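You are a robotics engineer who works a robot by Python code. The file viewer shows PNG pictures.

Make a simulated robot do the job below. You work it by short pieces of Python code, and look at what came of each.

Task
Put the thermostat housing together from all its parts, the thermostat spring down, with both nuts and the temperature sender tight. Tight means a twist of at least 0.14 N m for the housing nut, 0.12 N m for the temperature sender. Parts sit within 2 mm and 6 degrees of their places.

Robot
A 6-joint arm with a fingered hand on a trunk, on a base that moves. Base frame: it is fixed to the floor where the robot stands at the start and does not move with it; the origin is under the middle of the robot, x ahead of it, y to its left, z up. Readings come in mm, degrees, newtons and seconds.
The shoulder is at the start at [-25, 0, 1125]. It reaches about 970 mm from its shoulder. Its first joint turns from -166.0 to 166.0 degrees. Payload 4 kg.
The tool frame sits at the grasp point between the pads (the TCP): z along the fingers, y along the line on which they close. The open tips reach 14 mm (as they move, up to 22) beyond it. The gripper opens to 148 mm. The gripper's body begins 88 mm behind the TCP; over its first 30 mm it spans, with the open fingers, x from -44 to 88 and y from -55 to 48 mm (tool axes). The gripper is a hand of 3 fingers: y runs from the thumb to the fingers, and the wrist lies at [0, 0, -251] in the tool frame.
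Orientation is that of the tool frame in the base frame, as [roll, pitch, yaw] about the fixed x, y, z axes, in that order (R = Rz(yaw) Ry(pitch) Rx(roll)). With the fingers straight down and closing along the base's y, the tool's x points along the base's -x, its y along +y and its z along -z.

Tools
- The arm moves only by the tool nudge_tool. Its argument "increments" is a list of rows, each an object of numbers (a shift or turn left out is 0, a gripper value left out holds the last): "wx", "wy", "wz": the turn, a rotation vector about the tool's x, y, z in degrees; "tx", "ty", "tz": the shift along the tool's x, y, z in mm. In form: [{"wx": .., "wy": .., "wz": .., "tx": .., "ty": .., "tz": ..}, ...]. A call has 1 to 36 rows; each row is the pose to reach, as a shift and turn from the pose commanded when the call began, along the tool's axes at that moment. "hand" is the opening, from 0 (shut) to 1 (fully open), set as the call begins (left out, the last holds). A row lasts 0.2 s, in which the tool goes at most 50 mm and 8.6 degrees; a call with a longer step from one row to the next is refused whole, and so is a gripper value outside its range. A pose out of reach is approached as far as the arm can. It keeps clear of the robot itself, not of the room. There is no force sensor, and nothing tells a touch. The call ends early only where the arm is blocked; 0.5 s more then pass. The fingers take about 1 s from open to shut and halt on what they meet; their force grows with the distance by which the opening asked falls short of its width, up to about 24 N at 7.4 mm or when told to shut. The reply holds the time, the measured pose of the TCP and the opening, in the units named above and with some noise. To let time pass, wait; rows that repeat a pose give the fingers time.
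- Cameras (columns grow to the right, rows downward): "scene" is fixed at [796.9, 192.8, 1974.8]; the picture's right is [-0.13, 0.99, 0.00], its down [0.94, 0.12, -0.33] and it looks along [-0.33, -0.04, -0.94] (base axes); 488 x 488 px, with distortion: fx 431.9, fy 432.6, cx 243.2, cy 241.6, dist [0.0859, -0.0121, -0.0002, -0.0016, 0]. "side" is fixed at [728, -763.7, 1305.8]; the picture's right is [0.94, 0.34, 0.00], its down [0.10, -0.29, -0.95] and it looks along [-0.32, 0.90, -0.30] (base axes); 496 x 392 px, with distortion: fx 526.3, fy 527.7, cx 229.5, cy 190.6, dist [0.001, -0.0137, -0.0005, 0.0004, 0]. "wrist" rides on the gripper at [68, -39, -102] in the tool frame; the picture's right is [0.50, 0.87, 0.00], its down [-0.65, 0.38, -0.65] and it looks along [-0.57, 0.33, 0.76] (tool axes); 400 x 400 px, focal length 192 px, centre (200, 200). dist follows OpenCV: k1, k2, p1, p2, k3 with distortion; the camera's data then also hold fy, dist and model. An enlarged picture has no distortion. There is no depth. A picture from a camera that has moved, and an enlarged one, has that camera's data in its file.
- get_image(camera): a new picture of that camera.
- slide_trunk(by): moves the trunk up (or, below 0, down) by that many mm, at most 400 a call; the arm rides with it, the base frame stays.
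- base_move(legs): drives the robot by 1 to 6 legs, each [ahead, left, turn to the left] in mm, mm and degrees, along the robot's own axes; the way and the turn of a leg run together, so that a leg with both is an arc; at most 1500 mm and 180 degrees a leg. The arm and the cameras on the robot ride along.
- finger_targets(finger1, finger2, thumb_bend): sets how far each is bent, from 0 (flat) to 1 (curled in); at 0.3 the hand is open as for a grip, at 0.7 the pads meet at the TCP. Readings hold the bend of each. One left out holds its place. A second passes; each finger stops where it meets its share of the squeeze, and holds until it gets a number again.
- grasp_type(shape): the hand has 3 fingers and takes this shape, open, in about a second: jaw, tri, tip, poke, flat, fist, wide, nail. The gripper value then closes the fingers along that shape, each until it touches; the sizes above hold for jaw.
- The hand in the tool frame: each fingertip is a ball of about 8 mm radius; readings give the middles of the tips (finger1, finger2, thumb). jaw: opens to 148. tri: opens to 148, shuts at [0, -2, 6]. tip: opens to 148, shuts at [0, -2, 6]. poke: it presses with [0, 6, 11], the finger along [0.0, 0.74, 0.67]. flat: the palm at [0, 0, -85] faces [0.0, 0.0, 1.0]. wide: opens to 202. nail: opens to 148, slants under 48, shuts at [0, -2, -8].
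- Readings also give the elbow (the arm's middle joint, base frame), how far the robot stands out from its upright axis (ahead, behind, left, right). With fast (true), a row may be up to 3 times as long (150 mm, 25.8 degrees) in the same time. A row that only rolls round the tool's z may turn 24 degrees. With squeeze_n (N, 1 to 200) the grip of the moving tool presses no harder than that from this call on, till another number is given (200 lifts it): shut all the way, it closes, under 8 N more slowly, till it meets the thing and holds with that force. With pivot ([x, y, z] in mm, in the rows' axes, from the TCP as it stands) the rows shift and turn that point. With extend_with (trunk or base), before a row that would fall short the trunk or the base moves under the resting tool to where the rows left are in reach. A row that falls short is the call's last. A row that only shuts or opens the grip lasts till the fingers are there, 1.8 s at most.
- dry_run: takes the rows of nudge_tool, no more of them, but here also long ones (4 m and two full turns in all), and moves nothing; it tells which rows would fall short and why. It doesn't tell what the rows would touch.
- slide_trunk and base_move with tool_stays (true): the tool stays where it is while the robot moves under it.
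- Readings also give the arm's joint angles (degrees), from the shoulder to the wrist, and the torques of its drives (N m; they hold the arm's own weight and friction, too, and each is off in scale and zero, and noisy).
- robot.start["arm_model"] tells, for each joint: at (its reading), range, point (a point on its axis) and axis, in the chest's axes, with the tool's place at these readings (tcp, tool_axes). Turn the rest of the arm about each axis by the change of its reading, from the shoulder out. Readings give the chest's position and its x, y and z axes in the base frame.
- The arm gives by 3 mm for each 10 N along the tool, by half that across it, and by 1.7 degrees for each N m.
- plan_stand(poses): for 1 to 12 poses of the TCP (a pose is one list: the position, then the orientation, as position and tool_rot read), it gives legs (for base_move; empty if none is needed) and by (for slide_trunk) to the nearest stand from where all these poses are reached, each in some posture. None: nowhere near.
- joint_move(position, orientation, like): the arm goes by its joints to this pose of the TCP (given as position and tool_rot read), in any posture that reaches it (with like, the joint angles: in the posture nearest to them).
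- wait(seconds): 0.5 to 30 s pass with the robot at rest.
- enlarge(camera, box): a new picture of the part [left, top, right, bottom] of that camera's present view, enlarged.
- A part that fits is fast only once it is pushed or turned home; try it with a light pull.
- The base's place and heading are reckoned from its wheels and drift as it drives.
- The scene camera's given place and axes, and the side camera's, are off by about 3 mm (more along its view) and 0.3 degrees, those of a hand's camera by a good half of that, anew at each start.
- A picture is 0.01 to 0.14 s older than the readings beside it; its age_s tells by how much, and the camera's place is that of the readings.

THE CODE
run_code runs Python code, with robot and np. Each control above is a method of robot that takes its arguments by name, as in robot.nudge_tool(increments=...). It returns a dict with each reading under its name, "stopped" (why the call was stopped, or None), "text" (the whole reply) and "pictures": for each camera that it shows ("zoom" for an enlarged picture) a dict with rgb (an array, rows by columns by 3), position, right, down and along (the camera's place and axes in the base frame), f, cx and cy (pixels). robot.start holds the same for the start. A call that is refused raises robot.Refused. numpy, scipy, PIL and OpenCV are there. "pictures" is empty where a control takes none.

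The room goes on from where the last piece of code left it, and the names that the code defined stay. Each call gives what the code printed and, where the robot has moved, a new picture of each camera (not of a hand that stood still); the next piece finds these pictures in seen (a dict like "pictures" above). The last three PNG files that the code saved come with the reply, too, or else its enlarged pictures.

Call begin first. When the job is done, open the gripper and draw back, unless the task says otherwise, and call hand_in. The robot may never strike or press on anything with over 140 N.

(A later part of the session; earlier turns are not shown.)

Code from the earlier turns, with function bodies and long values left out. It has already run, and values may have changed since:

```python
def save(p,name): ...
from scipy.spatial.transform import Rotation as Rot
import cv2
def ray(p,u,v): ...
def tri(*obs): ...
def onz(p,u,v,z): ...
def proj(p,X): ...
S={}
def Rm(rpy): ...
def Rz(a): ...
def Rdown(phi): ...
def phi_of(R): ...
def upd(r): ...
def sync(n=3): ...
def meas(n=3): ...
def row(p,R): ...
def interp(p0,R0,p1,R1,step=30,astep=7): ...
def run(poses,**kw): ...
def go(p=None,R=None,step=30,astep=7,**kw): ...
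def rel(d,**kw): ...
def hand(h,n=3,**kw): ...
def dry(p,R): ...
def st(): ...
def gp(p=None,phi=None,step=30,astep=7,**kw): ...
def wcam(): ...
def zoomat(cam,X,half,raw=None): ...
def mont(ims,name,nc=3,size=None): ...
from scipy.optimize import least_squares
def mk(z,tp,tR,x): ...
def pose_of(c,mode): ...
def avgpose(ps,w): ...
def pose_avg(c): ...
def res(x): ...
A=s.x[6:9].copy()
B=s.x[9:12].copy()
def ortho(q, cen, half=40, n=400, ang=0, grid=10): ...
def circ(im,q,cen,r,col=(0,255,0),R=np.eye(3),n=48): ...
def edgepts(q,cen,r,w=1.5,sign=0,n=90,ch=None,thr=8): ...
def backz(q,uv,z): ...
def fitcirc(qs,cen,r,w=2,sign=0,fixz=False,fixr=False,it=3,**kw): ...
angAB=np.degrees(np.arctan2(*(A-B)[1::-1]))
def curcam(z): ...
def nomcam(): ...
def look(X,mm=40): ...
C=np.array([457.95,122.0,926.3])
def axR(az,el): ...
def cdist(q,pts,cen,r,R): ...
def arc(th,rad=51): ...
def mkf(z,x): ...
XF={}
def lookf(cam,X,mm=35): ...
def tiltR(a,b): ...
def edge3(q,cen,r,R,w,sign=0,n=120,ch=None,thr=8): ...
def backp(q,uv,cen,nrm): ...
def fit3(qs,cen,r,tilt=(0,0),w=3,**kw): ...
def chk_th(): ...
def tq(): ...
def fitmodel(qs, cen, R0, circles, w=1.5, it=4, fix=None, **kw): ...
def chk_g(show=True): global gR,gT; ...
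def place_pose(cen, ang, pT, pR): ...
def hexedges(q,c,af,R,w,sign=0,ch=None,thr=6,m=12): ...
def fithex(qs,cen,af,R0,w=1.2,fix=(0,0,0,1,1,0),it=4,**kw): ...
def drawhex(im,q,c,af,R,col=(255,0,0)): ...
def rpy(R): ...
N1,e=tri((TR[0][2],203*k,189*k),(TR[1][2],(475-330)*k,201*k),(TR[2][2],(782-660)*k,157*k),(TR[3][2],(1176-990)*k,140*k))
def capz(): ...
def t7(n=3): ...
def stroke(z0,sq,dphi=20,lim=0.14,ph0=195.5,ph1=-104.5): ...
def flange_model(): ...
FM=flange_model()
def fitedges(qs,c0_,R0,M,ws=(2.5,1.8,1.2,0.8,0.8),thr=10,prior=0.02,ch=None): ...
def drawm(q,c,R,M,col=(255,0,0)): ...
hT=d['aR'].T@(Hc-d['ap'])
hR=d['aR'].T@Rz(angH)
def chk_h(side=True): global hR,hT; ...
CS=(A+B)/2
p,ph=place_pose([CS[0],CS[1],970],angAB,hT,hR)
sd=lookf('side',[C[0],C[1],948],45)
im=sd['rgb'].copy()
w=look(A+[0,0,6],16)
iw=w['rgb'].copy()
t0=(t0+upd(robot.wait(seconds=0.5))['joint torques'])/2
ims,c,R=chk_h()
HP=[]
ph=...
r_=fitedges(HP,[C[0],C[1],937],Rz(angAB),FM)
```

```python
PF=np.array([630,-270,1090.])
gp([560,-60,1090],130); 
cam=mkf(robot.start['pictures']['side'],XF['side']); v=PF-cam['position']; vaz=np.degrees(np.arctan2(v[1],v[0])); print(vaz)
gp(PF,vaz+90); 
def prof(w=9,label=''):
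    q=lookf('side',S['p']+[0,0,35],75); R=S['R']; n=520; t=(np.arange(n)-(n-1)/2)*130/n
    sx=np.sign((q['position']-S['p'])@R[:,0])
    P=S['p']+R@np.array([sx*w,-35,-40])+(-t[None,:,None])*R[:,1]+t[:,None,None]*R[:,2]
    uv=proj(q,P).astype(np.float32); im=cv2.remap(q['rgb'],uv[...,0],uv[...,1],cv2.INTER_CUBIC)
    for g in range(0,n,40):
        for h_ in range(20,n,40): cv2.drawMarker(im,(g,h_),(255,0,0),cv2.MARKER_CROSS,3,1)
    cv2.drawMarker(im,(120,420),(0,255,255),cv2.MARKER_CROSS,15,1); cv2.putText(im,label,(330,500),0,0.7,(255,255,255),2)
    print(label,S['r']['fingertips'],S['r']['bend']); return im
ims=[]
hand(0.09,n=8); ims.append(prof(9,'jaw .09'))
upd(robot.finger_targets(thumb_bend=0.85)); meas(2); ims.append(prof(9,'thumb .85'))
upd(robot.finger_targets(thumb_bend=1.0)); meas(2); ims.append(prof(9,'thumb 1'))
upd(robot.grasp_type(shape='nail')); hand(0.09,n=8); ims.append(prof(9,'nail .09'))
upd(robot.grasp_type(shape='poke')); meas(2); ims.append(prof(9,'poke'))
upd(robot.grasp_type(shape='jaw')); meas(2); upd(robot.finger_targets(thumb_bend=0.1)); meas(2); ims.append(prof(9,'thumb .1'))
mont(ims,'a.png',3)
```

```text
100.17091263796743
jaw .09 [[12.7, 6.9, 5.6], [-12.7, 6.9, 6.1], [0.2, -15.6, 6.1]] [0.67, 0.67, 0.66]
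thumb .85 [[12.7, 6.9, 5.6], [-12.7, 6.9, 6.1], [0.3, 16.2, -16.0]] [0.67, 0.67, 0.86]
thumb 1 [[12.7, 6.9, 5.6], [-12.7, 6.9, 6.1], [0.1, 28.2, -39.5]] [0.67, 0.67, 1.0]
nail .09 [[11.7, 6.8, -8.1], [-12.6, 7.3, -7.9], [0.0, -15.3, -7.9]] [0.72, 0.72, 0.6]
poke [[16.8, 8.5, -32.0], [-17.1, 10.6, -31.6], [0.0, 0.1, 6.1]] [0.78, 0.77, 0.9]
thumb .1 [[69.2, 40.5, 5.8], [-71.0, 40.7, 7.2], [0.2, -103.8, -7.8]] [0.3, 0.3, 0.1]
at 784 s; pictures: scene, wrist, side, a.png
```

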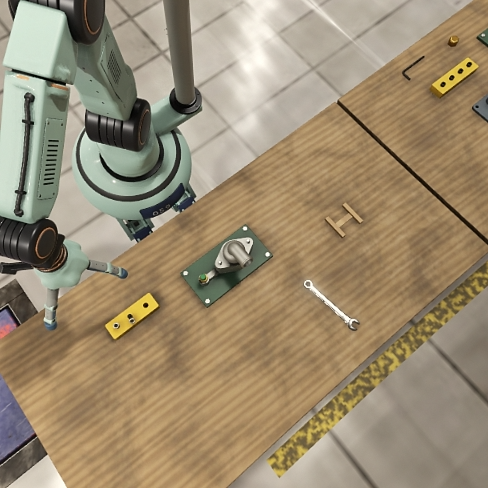

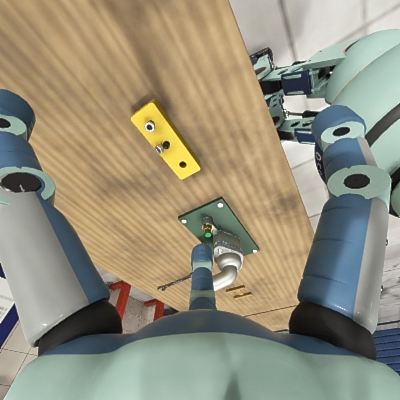

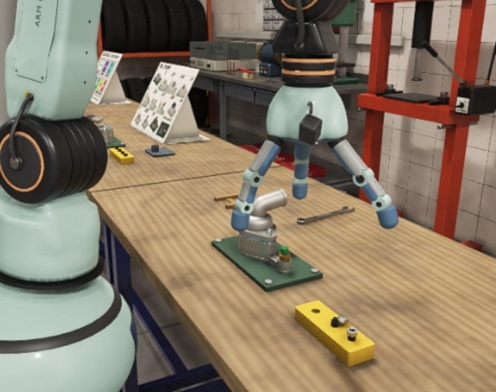

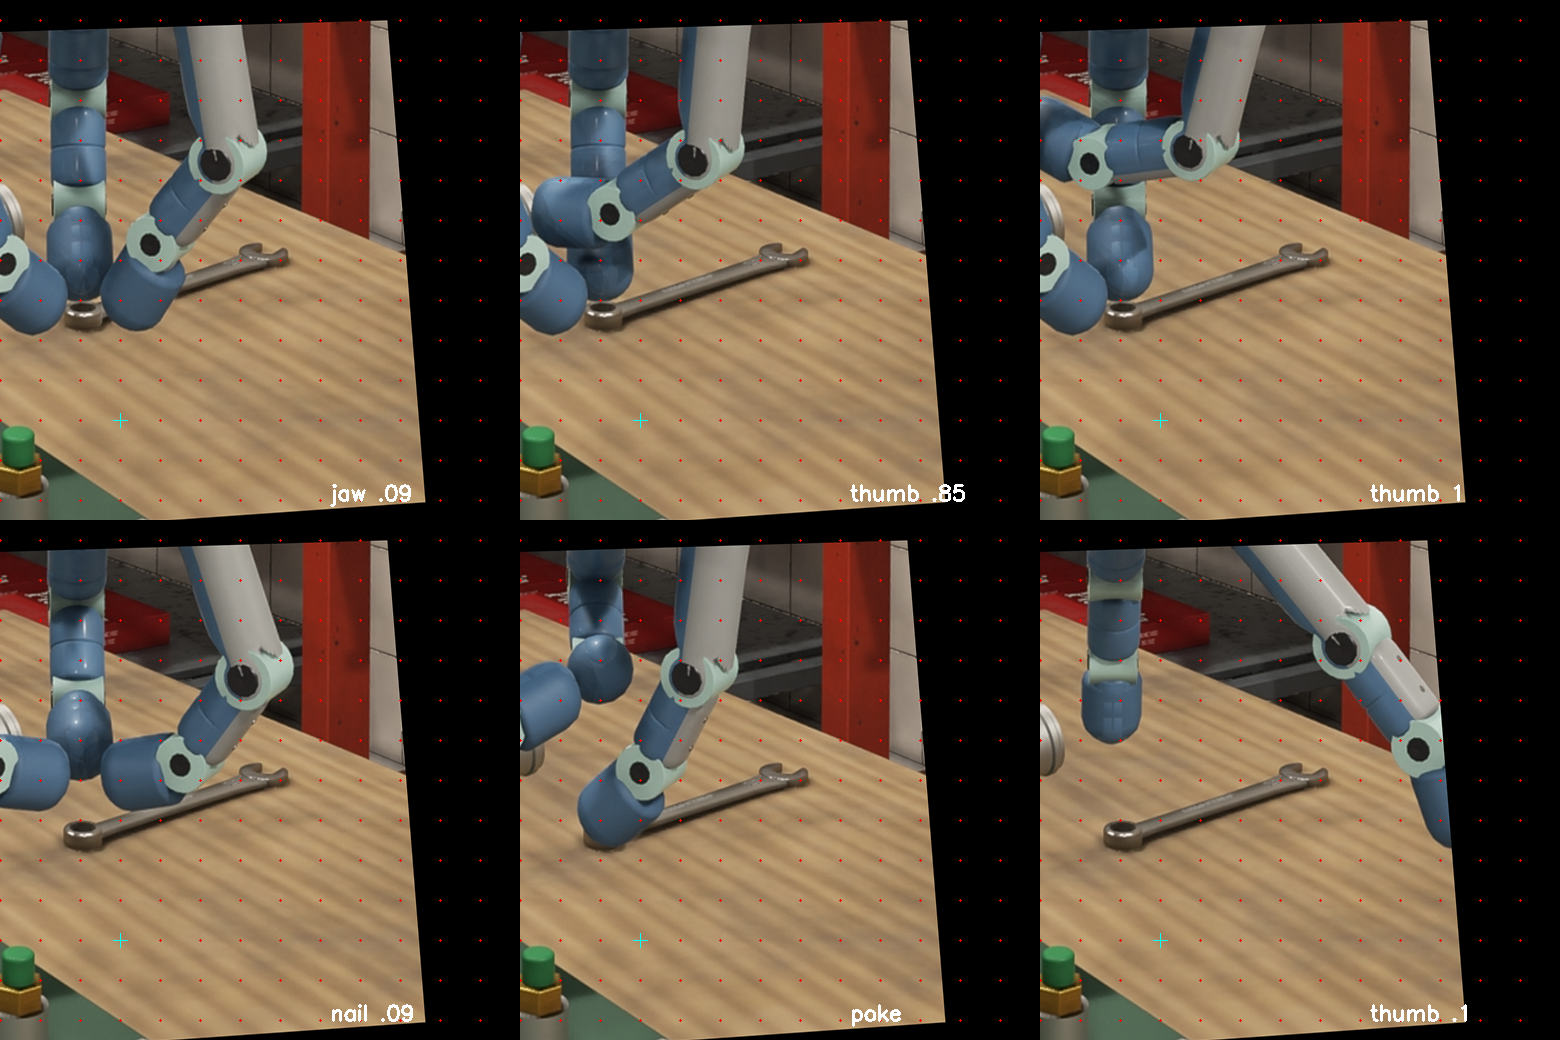

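```python
print(S['r']['text']); print(S['p'],S['phi'])
r=upd(robot.nudge_tool(increments=[dict(tx=0.0)])); print(r['text'][:400])
def run(poses,tol=(9,3.5),**kw):
    r=None
    for i in range(0,len(poses),36):
        ch=poses[i:i+36]
        r=upd(robot.nudge_tool(increments=[row(*q) for q in ch],**kw)); kw.pop('hand',None)
        dp=np.linalg.norm(S['pm']-ch[-1][0]); da=np.degrees(Rot.from_matrix(S['Rm']@ch[-1][1].T).magnitude())
        if r['stopped'] or 'short' in r['text'] or dp>tol[0] or da>tol[1]:
            print('STOPPED',r['stopped'],dp,da)
            if r['stopped'] or 'short' in r['text']: S['p']=S['pm'].copy(); S['R']=S['Rm'].copy()
            else: S['p'],S['R']=np.array(ch[-1][0],float),ch[-1][1]
            raise RuntimeError(r['text'])
        S['p'],S['R']=np.array(ch[-1][0],float),ch[-1][1]
    return r
```

```text
time_s: 784.2
position: [600.6, -178.3, 1090.9]
tool_rot: [-179.9, -0.3, -106.2]
opening: 146.6
shape: fingers
bend: [0.3, 0.3, 0.1]
fingertips: [[69.2, 40.5, 5.8], [-71.0, 40.7, 7.2], [0.2, -103.8, -7.8]]
joint angles: [49.7, -2.5, 0.0, 120.2, 6.6, 57.6, -172.5]
joint torques: [0.39, -8.92, -0.03, -5.97, -0.05, 0.04, 0.04]
elbow: [290.8, -133.1, 1495.8]
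trunk travel left (down, up): [-275.0, 42.0]
robot x, y, heading: [250.0, -148.9, 44.2]
stands out: [292.0, 278.0, 331.0, 367.0]
chest position: [213.6, -186.0, 1129.4]
chest axes: [[0.7088, 0.6928, -0.1328], [-0.699, 0.7151, 0.0], [0.095, 0.0928, 0.9911]]
[ 630. -270. 1090.] 190.17091263796743
time_s: 784.5
position: [600.6, -178.3, 1090.9]
tool_rot: [-179.9, -0.3, -106.2]
opening: 146.6
shape: fingers
bend: [0.3, 0.3, 0.1]
fingertips: [[69.2, 40.5, 5.8], [-71.0, 40.7, 7.2], [0.2, -103.8, -7.8]]
joint angles: [49.7, -2.5, 0.0, 120.2, 6.6, 57.6, -172.5]
joint torques: [0.7, -8.87, -0.2, -6.22, -0.05, 0.04, 0.01]
elbow: [290.8, -133.1, 1495.8]
joints allow a turn about the tool's z of: [3
at 785 s; pictures: scene, wrist, side
```

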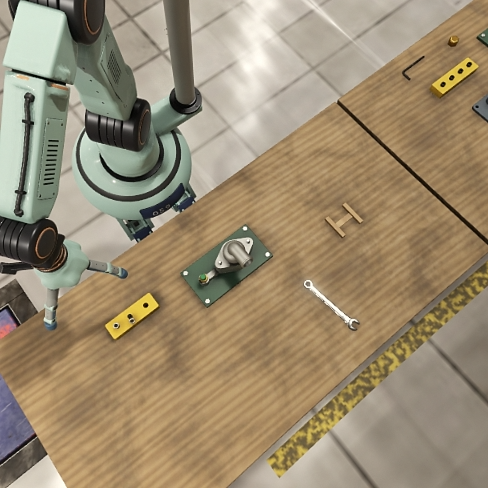

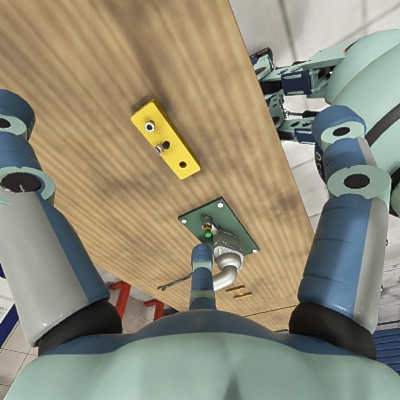

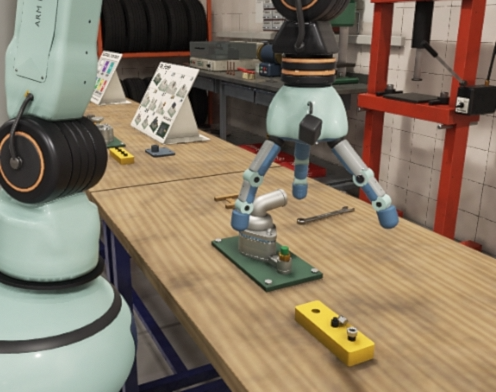

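```python
S['p']=S['pm'].copy(); S['R']=Rot.from_matrix(S['Rm']).as_matrix(); S['phi']=phi_of(S['R'])
upd(robot.grasp_type(shape='jaw'))
def rezero(pts):
    D=[]
    for p,ph in pts:
        gp(p,ph); w=wcam(); c=dict(z=dict(w,tp=S['pm'],tR=S['Rm']))
        D.append((S['p'].copy(),S['R'].copy(),S['pm'].copy(),S['Rm'].copy(),*pose_of(c,'pic')))
    # rigid offset between believed and true commanded frames
    def f(x):
        Q=Rot.from_rotvec(np.radians(x[3:])).as_matrix(); o=[]
        for p,R,pm,Rm_,pp_,Rp in D:
            pt=S['p']+x[:3]+Q@(p-S['p'])
            o+=list((pm-[.75,.5,.6]-pt)/.7)+list((pp_-[.3,-.3,-.2]-pt)/.7)
            o+=list((np.degrees(Rot.from_matrix(Rm_@(Q@R).T).as_rotvec())-[-.05,.1,-.15])/.15)
        return np.array(o)
    s=least_squares(f,np.zeros(6)); print('rezero',s.x,np.sqrt(np.mean(s.fun**2)))
    S['p']=S['p']+s.x[:3]; S['R']=Rot.from_rotvec(np.radians(s.x[3:])).as_matrix()@S['R']; S['phi']+=(phi_of(S['R'])-S['phi']+180)%360-180
rezero([([560,-60,1060],130),([500,60,1070],100),([460,160,1080],60),([520,200,1060],20),([620,160,1040],-20),([690,60,1030],-50),([680,-60,1020],-20),([620,-100,1030],10),([560,0,1040],40),([600,-120,1060],20),([610,-180,1080],10),([630,-270,1090],vaz-90)])
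def prof(w=9,label=''):
    q=lookf('side',S['p']+[0,0,35],78); R=S['R']; n=520; t=(np.arange(n)-(n-1)/2)*130/n
    sx=np.sign((q['position']-S['p'])@R[:,0])
    P=S['p']+R@np.array([sx*w,-35,-40])+(-t[None,:,None])*R[:,1]+t[:,None,None]*R[:,2]
    uv=proj(q,P).astype(np.float32); im=cv2.remap(q['rgb'],uv[...,0],uv[...,1],cv2.INTER_CUBIC)
    for g in range(0,n,40):
        for h_ in range(20,n,40): cv2.drawMarker(im,(g,h_),(255,0,0),cv2.MARKER_CROSS,3,1)
    cv2.drawMarker(im,(120,420),(0,255,255),cv2.MARKER_CROSS,15,1); cv2.putText(im,label,(330,500),0,0.7,(255,255,255),2)
    print(label,S['r']['fingertips'],S['r']['bend']); return im
ims=[]
hand(0.09,n=8); ims.append(prof(9,'jaw .09'))
upd(robot.finger_targets(finger1=0.4,finger2=0.4)); meas(2); ims.append(prof(0,'jaw mid'))
upd(robot.grasp_type(shape='nail')); hand(0.09,n=8); ims.append(prof(9,'nail .09'))
upd(robot.finger_targets(finger1=0.4,finger2=0.4)); meas(2); ims.append(prof(0,'nail mid'))
upd(robot.grasp_type(shape='poke')); meas(2); ims.append(prof(0,'poke'))
mont(ims,'a.png',3); st()
```

```text
rezero [-0.94 -0.43 -0.05  0.1  -0.09  0.15] 1.2915796552392815
jaw .09 [[11.6, 5.8, 6.5], [-11.9, 6.8, 5.3], [0.2, -15.0, 5.4]] [0.67, 0.67, 0.66]
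jaw mid [[52.0, 30.1, 6.9], [-51.3, 29.5, 6.7], [0.2, -15.0, 5.4]] [0.42, 0.42, 0.66]
nail .09 [[13.4, 7.0, -7.3], [-13.3, 6.5, -7.5], [0.4, -14.3, -7.7]] [0.72, 0.72, 0.6]
nail mid [[50.0, 28.6, 4.7], [-50.3, 29.0, 5.0], [0.4, -14.3, -7.7]] [0.43, 0.43, 0.57]
poke [[16.1, 9.0, -32.5], [-16.9, 9.1, -31.5], [0.2, -0.4, 6.1]] [0.78, 0.78, 0.9]
pos [ 628.5 -269.5 1090.8] err [-0.56  0.93  0.85] rerr [ 0.01  0.01 -0.02] phi 10.3 open 0.1 tips [[16.1, 9.0, -32.5], [-16.9, 9.1, -31.5], [0.2, -0.4, 6.1]] q [63.0, 5.0, 0.0, 112.9, 8.0, 58.9, -33.0]
at 820 s; pictures: scene, wrist, side, a.png
```

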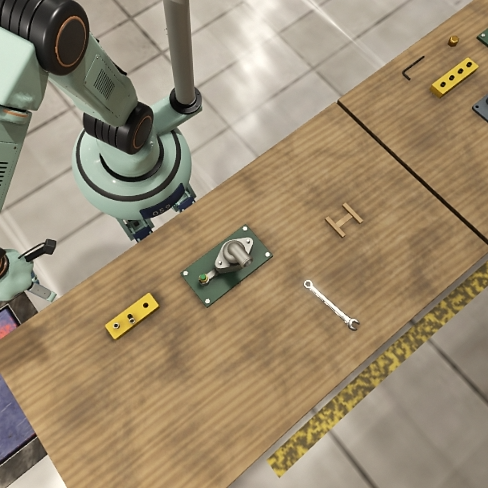

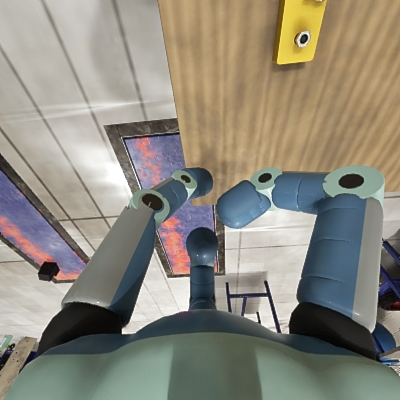

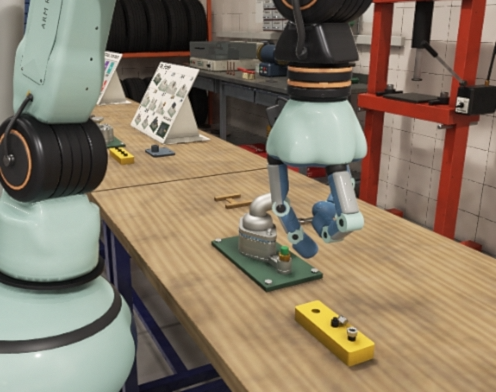

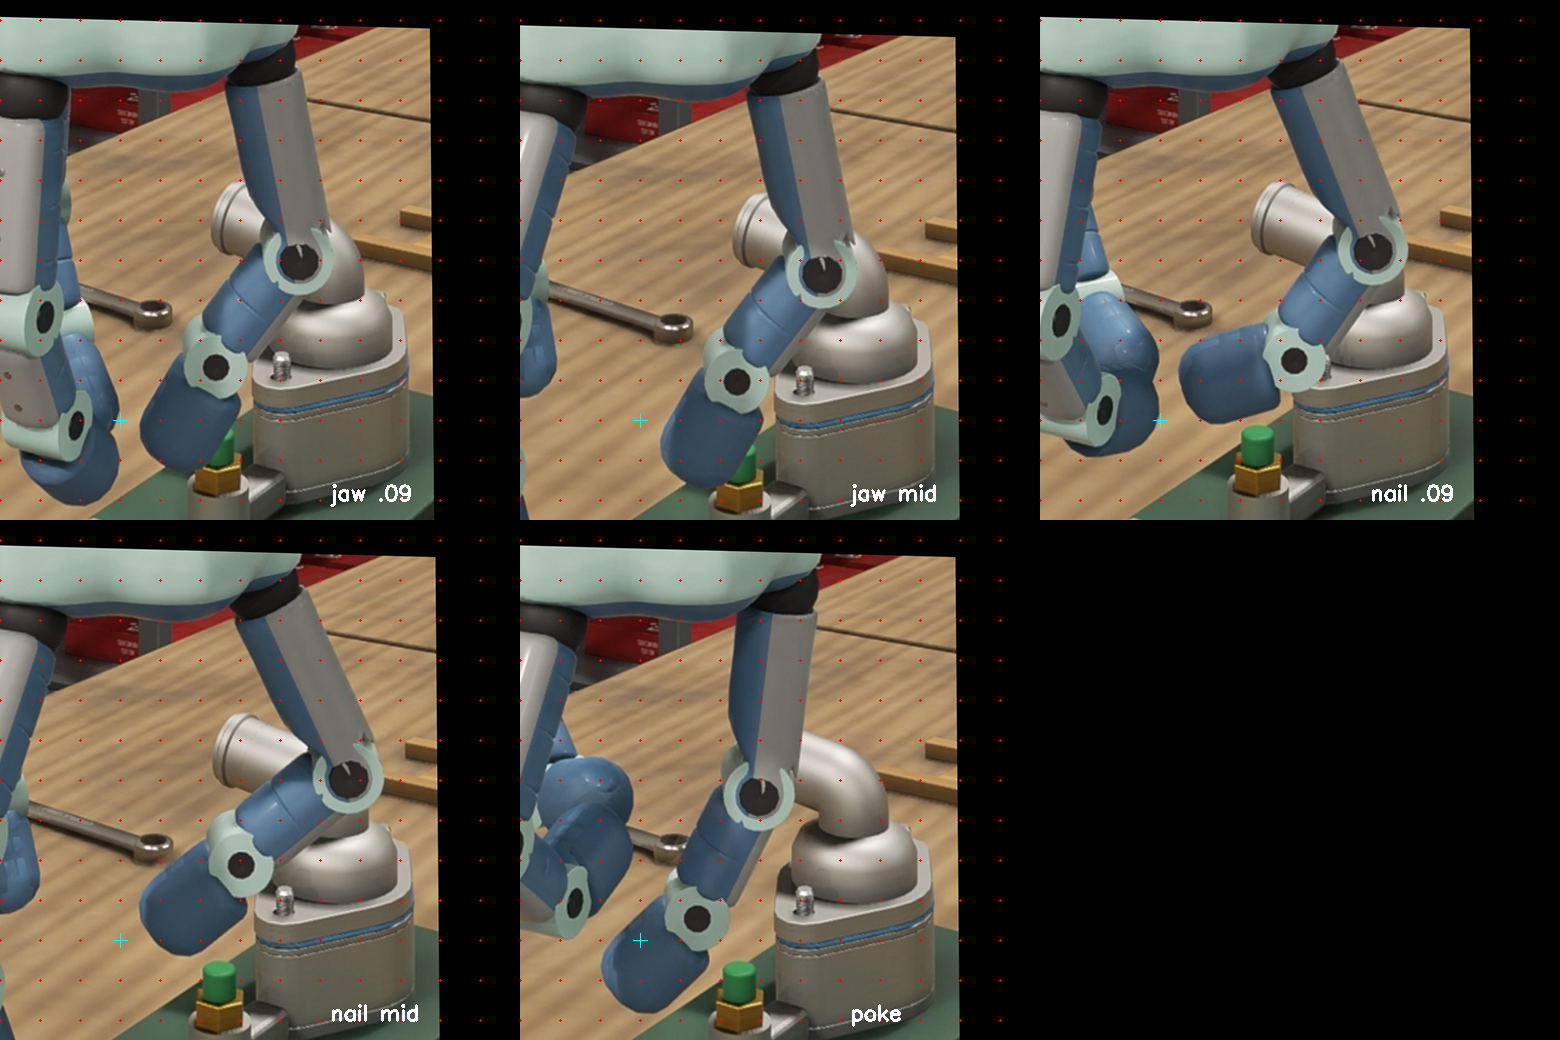

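```python
# housing frame: origin flange top centre, x toward the stud, y toward the spout
_t=np.linspace(0,np.radians(80),12); PIPE=np.array([[0,20-20*np.cos(t),24+20*np.sin(t)] for t in _t]+[[0,16.5+s*np.cos(np.radians(10)),43.7+s*np.sin(np.radians(10))] for s in np.arange(2,39,2)]+[[0,0,z] for z in (16,18,20,22)])
def sd_dome(P):
    r=np.hypot(P[:,0],P[:,1]); return np.hypot(np.maximum(r-18.5,0),np.maximum(P[:,2]-14,0))-10
def sd_pipe(P): return np.linalg.norm(P[:,None]-PIPE[None],axis=2).min(1)-16.5
LINK={'jaw':[(15,6),(24,-13),(44.7,-39.5),(35,-88)],'nail':[(14.3,-7.7),(33.5,-15),(54.5,-41.5),(35,-88)]}
def finger_pts(shape,rc):
    L=np.array(LINK[shape],float); d=rc-L[0,0]; L[:,0]+=d*np.array([1,0.95,0.6,0]); pts=[];rad=[]
    for i,r in enumerate((9.5,9,10)):
        for t in np.linspace(0.12 if i==0 else 0,1,8): pts.append(L[i]+(L[i+1]-L[i])*t); rad.append(r)
    return np.array(pts),np.array(rad),L[0,1]
def clear(shape,rc,zc,alpha,theta,beta=0):
    # zc: height of the middle of the three tip centres; alpha lean away from the dome (toward azimuth beta), all turned by theta about the stud
    pts,rad,zt=finger_pts(shape,rc); out=[]
    T=Rz(theta)@Rot.from_rotvec(np.radians(alpha)*Rz(beta)[:,1]).as_matrix()
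    for az in (120,240):
        P=np.stack([pts[:,0]*np.cos(np.radians(az)),pts[:,0]*np.sin(np.radians(az)),zt-pts[:,1]],1)@T.T+[45,0,zc]
        out+=[(sd_dome(P)-rad).min(),(sd_pipe(P)-rad).min()]
    return out
for shape in ('nail','jaw'):
  for zc in (19,13,9.5):
    for al in (0,8,15,22):
        print(shape,zc,al,' '.join('%5.1f'%min(clear(shape,13.5,zc,al,th)) for th in (-20,-15,-10,-5,0,5,10,15,20)),'| open',' '.join('%5.1f'%min(clear(shape,17,zc,al,th)) for th in (-15,-10,-5,0,5,10,15)))
```

```text
nail 19 0  -4.3  -2.6  -0.9  -4.1  -8.1 -11.9 -15.2 -17.9 -19.6 | open  -3.3  -1.5  -5.0  -9.2 -13.1 -16.6 -19.2
nail 19 8  -2.8  -1.3   0.1   1.5  -2.5  -6.1  -9.4 -12.2 -14.4 | open  -2.2  -0.6   0.6  -3.5  -7.3 -10.6 -13.4
nail 19 15  -1.6  -0.3   1.0   2.2   2.7  -0.9  -4.3  -7.2  -9.7 | open  -1.2   0.2   1.7   1.8  -2.0  -5.4  -8.4
nail 19 22  -0.6   0.5   1.7   2.9   4.1   2.9   0.5  -2.7  -5.6 | open  -0.3   1.1   2.5   4.0   2.4  -1.0  -4.3
nail 13 0  -7.5  -5.2  -3.0  -4.2  -8.4 -12.4 -16.1 -19.7 -22.8 | open  -5.6  -3.2  -5.0  -9.4 -13.5 -17.4 -21.1
nail 13 8  -5.9  -3.9  -1.9  -0.1  -3.5  -7.5 -11.2 -14.6 -17.7 | open  -4.5  -2.4  -0.4  -4.5  -8.7 -12.6 -16.1
nail 13 15  -4.6  -2.8  -1.0   0.6   1.4  -2.5  -6.3  -9.7 -12.8 | open  -3.5  -1.6   0.1   0.4  -3.7  -7.5 -11.1
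nail 13 22  -3.3  -1.7  -0.2   1.3   2.6   1.3  -1.1  -4.7  -7.9 | open  -2.5  -0.9   0.7   2.3   0.7  -2.3  -6.0
nail 9.5 0  -8.7  -6.0  -3.5  -3.5  -7.6 -11.5 -15.2 -18.5 -21.4 | open  -6.1  -3.5  -4.3  -8.5 -12.5 -16.3 -19.5
nail 9.5 8  -7.2  -4.8  -2.6  -0.5  -3.4  -7.4 -11.3 -14.8 -18.2 | open  -5.2  -2.8  -0.7  -4.4  -8.6 -12.6 -16.3
nail 9.5 15  -5.8  -3.7  -1.7   0.2   1.2  -2.8  -6.7 -10.3 -13.7 | open  -4.2  -2.1  -0.1   0.2  -4.0  -8.0 -11.8
nail 9.5 22  -4.5  -2.6  -0.8   0.9   2.4   0.9  -1.7  -5.4  -8.9 | open  -3.2  -1.3   0.4   2.0   0.4  -3.0  -6.8
jaw 19 0  -1.4  -0.4   0.7   1.8   2.1  -0.3  -2.2  -4.0  -5.6 | open  -1.8  -0.4   1.0   1.0  -1.4  -3.6  -5.6
jaw 19 8  -0.6   0.4   1.4   2.5   3.7   2.5   1.4   0.4  -0.6 | open  -0.9   0.4   1.8   3.2   1.8   0.4  -0.9
jaw 19 15   0.2   1.1   2.2   3.2   4.4   3.2   2.2   1.1   0.2 | open   0.0   1.3   2.7   4.1   2.7   1.3   0.0
jaw 19 22   1.0   2.0   3.0   4.0   5.1   4.0   3.0   2.0   1.0 | open   1.1   2.3   3.6   5.0   3.6   2.3   1.1
jaw 13 0  -3.1  -2.0  -0.7   0.6  -1.0  -3.7  -6.0  -8.0  -9.5 | open  -3.3  -1.8  -0.3  -2.1  -4.9  -7.3  -9.3
jaw 13 8  -2.4  -1.3  -0.1   1.0   2.3   1.0  -0.1  -1.6  -3.5 | open  -2.7  -1.3   0.2   1.7   0.2  -1.3  -2.9
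jaw 13 15  -1.8  -0.7   0.4   1.6   2.8   1.6   0.4  -0.7  -1.8 | open  -2.1  -0.6   0.8   2.3   0.8  -0.6  -2.1
jaw 13 22  -1.1  -0.0   1.1   2.2   3.4   2.2   1.1  -0.0  -1.1 | open  -1.3   0.1   1.6   3.1   1.6   0.1  -1.3
jaw 9.5 0  -3.9  -2.6  -1.3   0.1  -2.2  -5.1  -7.8 -10.0 -11.9 | open  -3.9  -2.3  -0.6  -3.3  -6.4  -9.1 -11.4
jaw 9.5 8  -2.8  -1.6  -0.3   0.9   2.1   0.9  -0.9  -3.4  -5.6 | open  -3.0  -1.5   0.1   1.6   0.1  -2.2  -4.8
jaw 9.5 15  -2.1  -1.0   0.2   1.3   2.6   1.3   0.2  -1.0  -2.1 | open  -2.4  -1.0   0.5   2.0   0.5  -1.0  -2.4
jaw 9.5 22  -1.5  -0.4   0.7   1.9   3.1   1.9   0.7  -0.4  -1.5 | open  -1.8  -0.4   1.1   2.6   1.1  -0.4  -1.8
at 820 s; pictures: none, as the robot has not moved
```

```python
def lean(al,az): return Rot.from_rotvec(np.radians(al)*np.cross([0,0,1],Rz(az)[:,0])).as_matrix()
def gpt(pt,R,tp=(0,0,6),**kw): return go(np.array(pt)-R@np.array(tp,float),R,**kw)
upd(robot.grasp_type(shape='jaw'))
gp([667,-139,1030],20); gp([667.3,-139,965],step=15)
NV=[]
for ph in [-45.5,44.5,134.5]:
    gp(phi=ph); NV.append(look(N1,14))
n1c,n1R,e,n=fithex(NV,N1,12.7,Rz(14.5),w=1.0,sign=-1,ch=[0,0,1]); print(n1c,rpy(n1R),e,n, fitcirc(NV,N1,4.4,w=1.2,sign=1))
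ims=[]
for q in NV: im=q['rgb'].copy(); drawhex(im,q,n1c,12.7,n1R); ims.append(im)
hand(0.15,n=8)
RL=lean(7,-45.5)@Rdown(134.5)
gpt(n1c+[0,0,20],RL,step=8); gpt(n1c+[0,0,2],RL,step=4); t0=tq()
for dz in (0.8,-0.2,-1.2,-2.0):
    gpt(n1c+[0,0,dz],RL); dt=tq()-t0; print(dz,S['pm']-S['p'],dt)
    if dt[1]>1.0: rel([0,0,0.8]); break
mont(ims+[lookf('side',n1c,24),look(n1c,22)],'a.png',3,450)
```

```text
[ 667.27 -138.89  913.78] [-0.    0.   15.59] 0.12784366713560935 216 (array([ 667.26, -138.83,  914.15,    4.39]), 0.1418223317619507, 268)
0.8 [0.82 1.02 0.17] [-0.58  0.63  0.03  0.   -0.04  0.02  0.01]
-0.2 [ 1.02 -0.38 -0.23] [-0.66  0.45  0.    0.15 -0.08  0.16  0.06]
-1.2 [ 1.12 -0.48  0.47] [-0.79  1.61  0.08  0.24 -0.12  0.09  0.08]
at 840 s; pictures: scene, wrist, side, a.png
```

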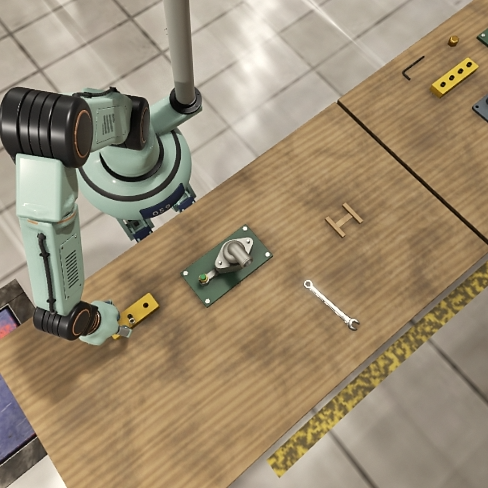

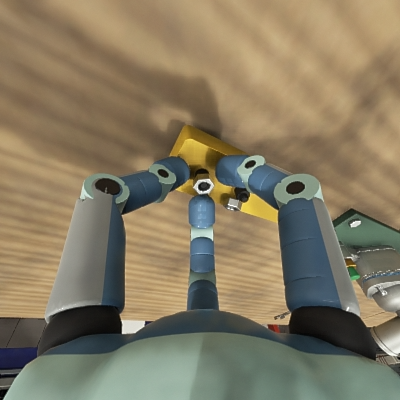

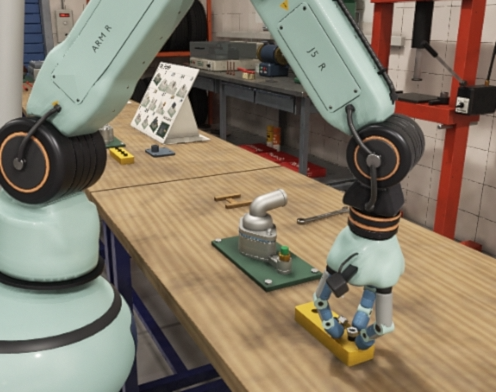

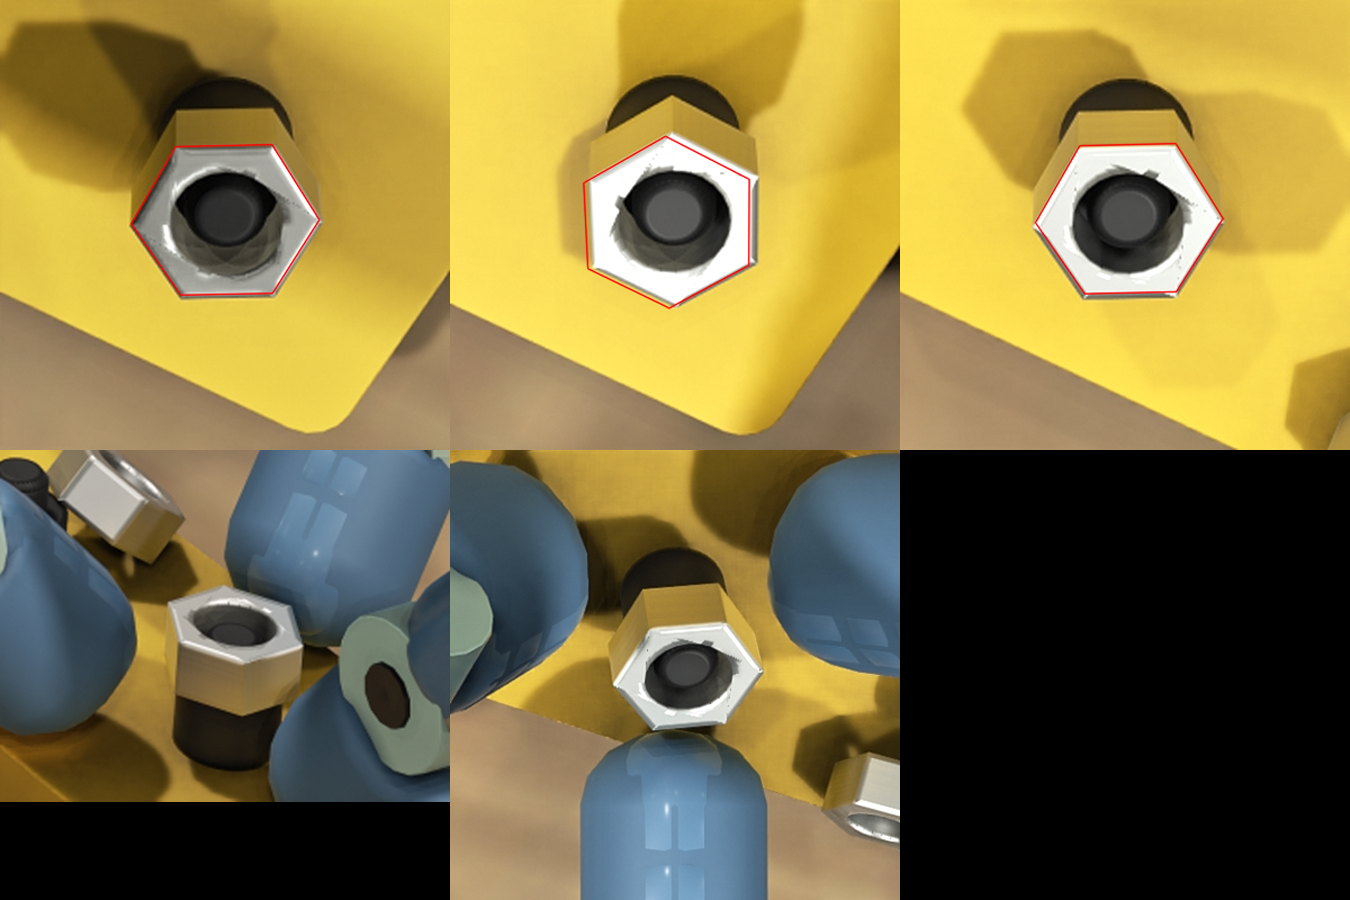

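```python
gpt(n1c+[-0.6,0.15,-1.0],RL)
hand(0.0,n=6,squeeze_n=8); st()
ims=[lookf('side',n1c,24),look(n1c,22)]
rel([0,0,3],step=1); ims+=[lookf('side',n1c+[0,0,3],24),look(n1c+[0,0,3],22)]; st()
rel([0,0,5],step=1.5); ims+=[lookf('side',n1c+[0,0,8],24),look(n1c+[0,0,8],22)]; st()
mont(ims[0::2]+ims[1::2],'a.png',3,480)
```

```text
pos [ 666.8 -138.4  919.3] err [-0.38  0.87  0.57] rerr [-0.14  0.   -0.2 ] phi 134.3 open 10.0 tips [[11.8, 6.2, 5.6], [-11.7, 6.5, 5.0], [0.2, -12.1, 6.4]] q [44.4, 25.2, 0.0, 113.9, 15.4, 41.6, -146.5]
pos [ 669.1 -138.7  922.1] err [1.92 0.57 0.37] rerr [-0.14  0.   -0.2 ] phi 134.3 open 10.0 tips [[11.8, 6.2, 5.6], [-11.7, 6.5, 5.0], [0.2, -12.1, 6.4]] q [44.4, 24.8, 0.0, 113.9, 15.3, 41.9, -146.4]
pos [ 665.6 -139.   928.4] err [-1.58  0.27  1.67] rerr [-0.14  0.   -0.2 ] phi 134.3 open 10.0 tips [[11.8, 6.2, 5.6], [-11.7, 6.5, 5.0], [0.2, -12.1, 6.4]] q [44.5, 24.1, 0.0, 113.9, 15.1, 42.5, -146.2]
at 844 s; pictures: scene, wrist, side, a.png
```

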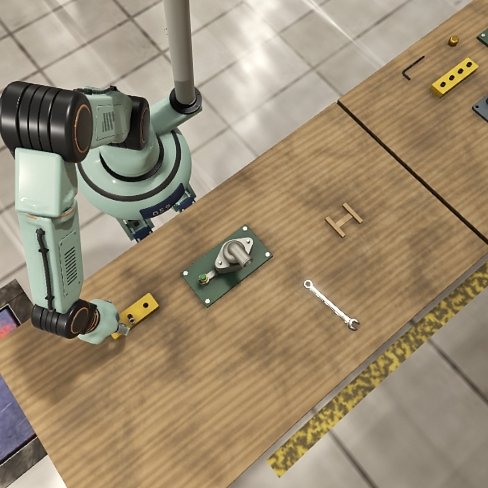

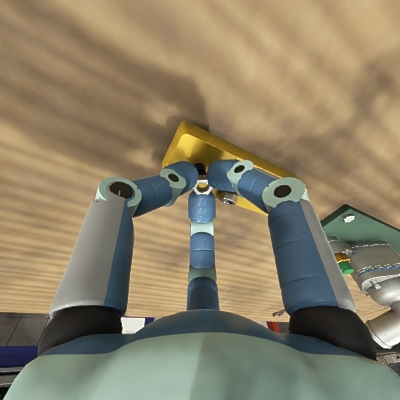

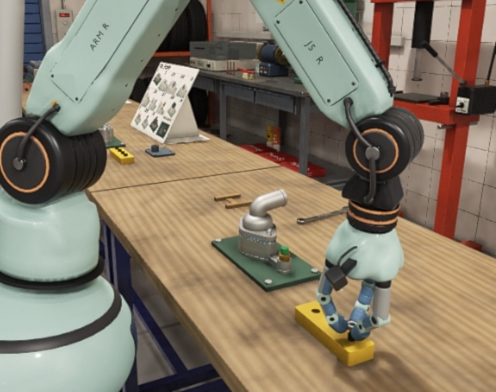

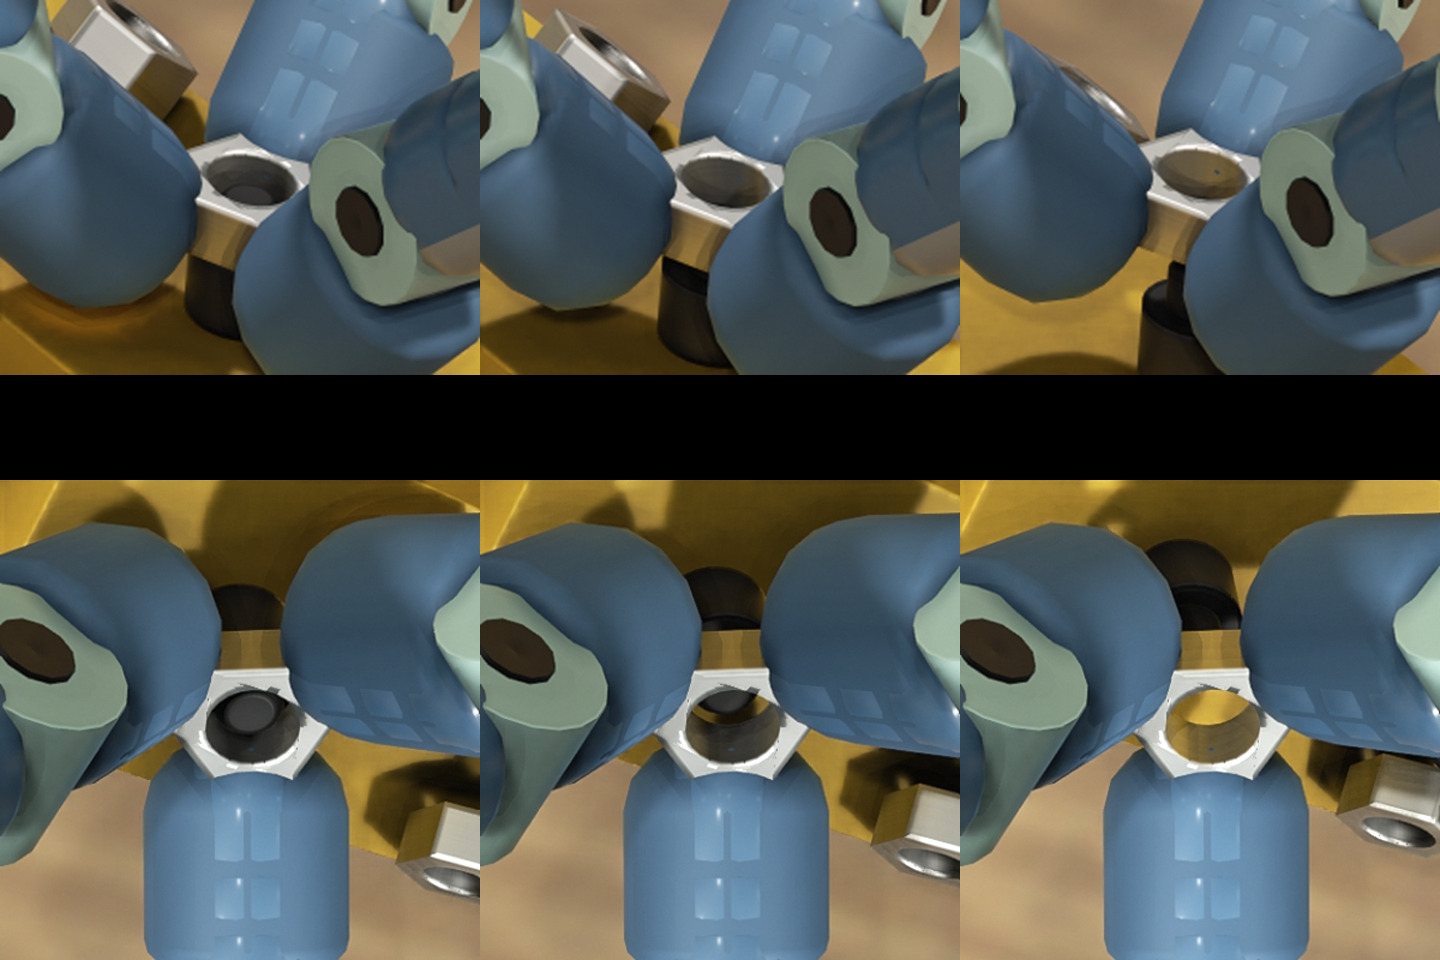

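```python
def nut_model():
    P=[];N=[];W=[]
    for a in np.linspace(0,2*np.pi,30,endpoint=False):
        n=np.array([np.cos(a),np.sin(a),0]); P.append(4.4*n); N.append(n); W.append(1)
    for k_ in range(6):
        n=Rz(60*k_)[:,0]; t=Rz(60*k_)[:,1]
        for s_ in np.linspace(-3,3,9): P.append(6.3*n+s_*t); N.append(n); W.append(-1)
    return np.array(P),np.array(N),np.array(W)
NM=nut_model()
nT=RL.T@np.array([0.3,0,1.0])+[0,0,6]; nR=RL.T@Rz(15.5)
def chk_n(side=True,prior=np.array([.05,.05,.05,.03,.03,.03])):
    global nT,nR
    X=S['p']+S['R']@nT; qw=look(X-[0,0,3],17); qs_=[qw]+([lookf('side',X-[0,0,5],22)] if side else [])
    c,R,e,n=fitedges(qs_[:1],qw['ap']+qw['aR']@nT,qw['aR']@nR,NM,ws=(1.2,1.0,0.7,0.5,0.5),prior=prior,ch=[0.5,0.2,0.3])
    nT=qw['aR'].T@(c-qw['ap']); nR=qw['aR'].T@R
    print('in hand',nT,'world',c,rpy(R),round(e,2),n,'open',S['r']['opening'])
    return [drawm(q,c,R,NM) for q in qs_],c,R,qs_
i1,_,_,_=chk_n()
rel([0,0,15],step=5)
RB=lean(7,-44.4)@Rdown(135.6)
gpt([560,-20,965],RB,step=15); gpt(B+[0,0,22],RB,tp=nT,step=10); gpt(B+[0,0,11],RB,tp=nT,step=4); st()
i2,c,R,qs_=chk_n()
for im,q in zip(i2,qs_): circ(im,q,B,3,n=16)
mont(i1+i2,'a.png',2,560)
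```

```text
in hand [ 0.97 -0.14  2.85] world [ 665.56 -139.84  924.55] [ 6.34  4.62 19.63] 0.1 [64] open 10.0
pos [492.3  91.7 962.6] err [1.27 0.57 0.56] rerr [-0.07  0.21 -0.3 ] phi 135.3 open 10.8 tips [[10.7, 6.8, 6.5], [-10.5, 5.6, 5.0], [0.2, -10.0, 5.1]] q [4.4, 8.2, 0.0, 129.6, 13.1, 36.1, -106.0]
in hand [1.24 0.24 2.15] world [490.38  90.7  960.28] [ 3.97  4.45 18.35] 0.11 [66] open 10.8
at 852 s; pictures: scene, wrist, side, a.png
```

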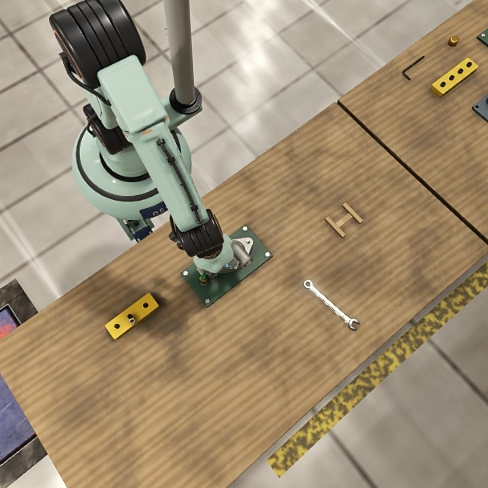

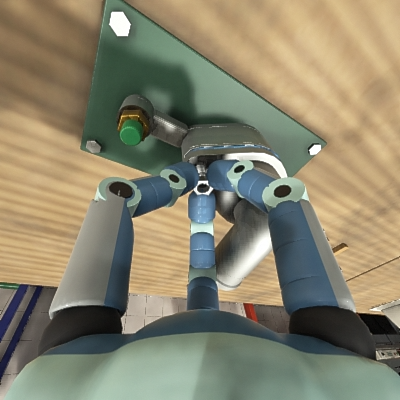

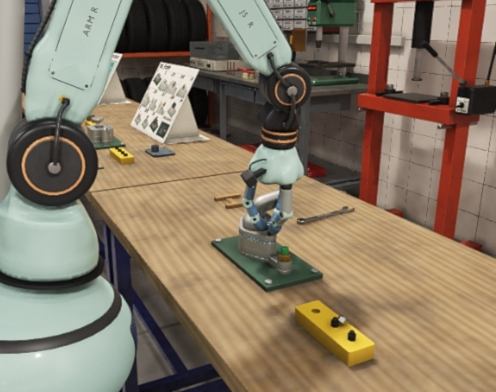

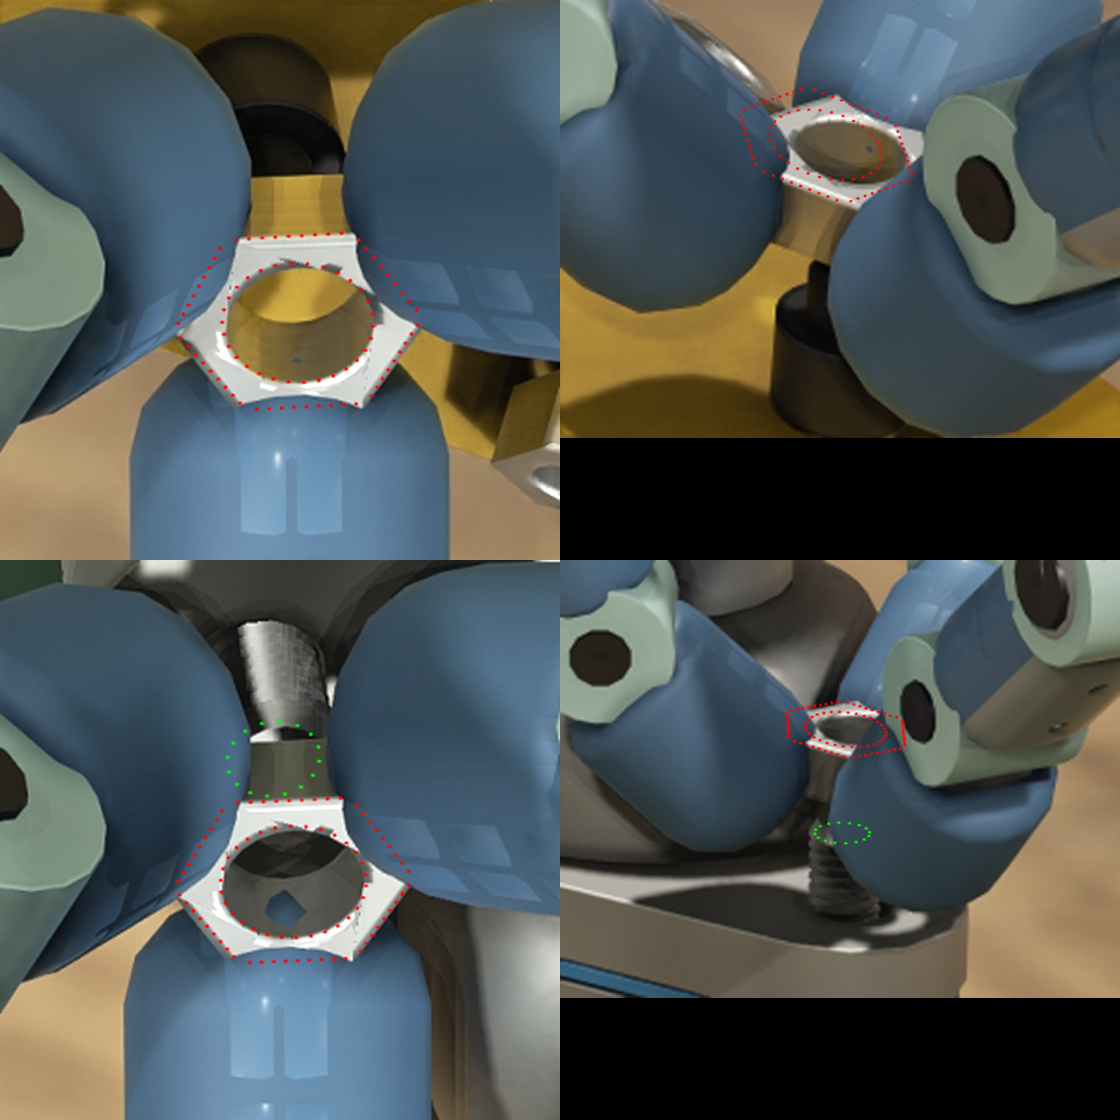

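```python
nT=np.array([0.7,0.55,3.0]); RB=lean(5.5,-44.4)@Rdown(135.6)
BB=np.array([490.2,90.6,948.5])
gpt(BB+[0,0,9],RB,tp=nT,step=1); t0=np.mean([tq()]+[upd(robot.wait(seconds=0.5))['joint torques'] for i in range(3)],0)
ims=[]
for dz in np.arange(8,-1.1,-0.8):
    gpt(BB+[0,0,dz],RB,tp=nT); dt=np.mean([tq(),upd(robot.wait(seconds=0.5))['joint torques']],0)-t0; print(round(dz,1),S['pm']-S['p'],dt,S['r']['opening'])
    if dt[1]+dt[3]>1.7: break
mont([look(BB,17),lookf('side',BB,22)],'a.png',2,600)
```

```text
8.0 [ 1.41 -0.22 -0.23] [-0.04 -0.09 -0.04 -0.    0.03 -0.02 -0.01] 10.8
7.2 [1.01 0.18 1.37] [-0.1  -0.05 -0.08  0.   -0.   -0.   -0.01] 11.0
6.4 [ 0.71  0.28 -0.23] [-0.15  0.    0.04 -0.44  0.07 -0.26  0.01] 11.1
5.6 [0.61 0.18 0.57] [-0.1   0.07 -0.16 -0.19  0.06 -0.17 -0.02] 11.0
4.8 [ 0.51 -0.22  1.47] [ 0.07  0.4  -0.08 -0.1   0.11 -0.18 -0.03] 11.0
4.0 [-0.59  0.88  1.07] [-0.49 -0.34  0.03 -0.82  0.25 -0.4   0.  ] 11.1
3.2 [1.21 1.18 1.27] [ 0.27 -0.14 -0.16 -0.74  0.05 -0.41 -0.03] 10.8
2.4 [1.71 0.18 0.87] [ 0.26  2.82  0.04  0.98 -0.09 -0.46 -0.02] 11.1
at 863 s; pictures: scene, wrist, side, a.png
```

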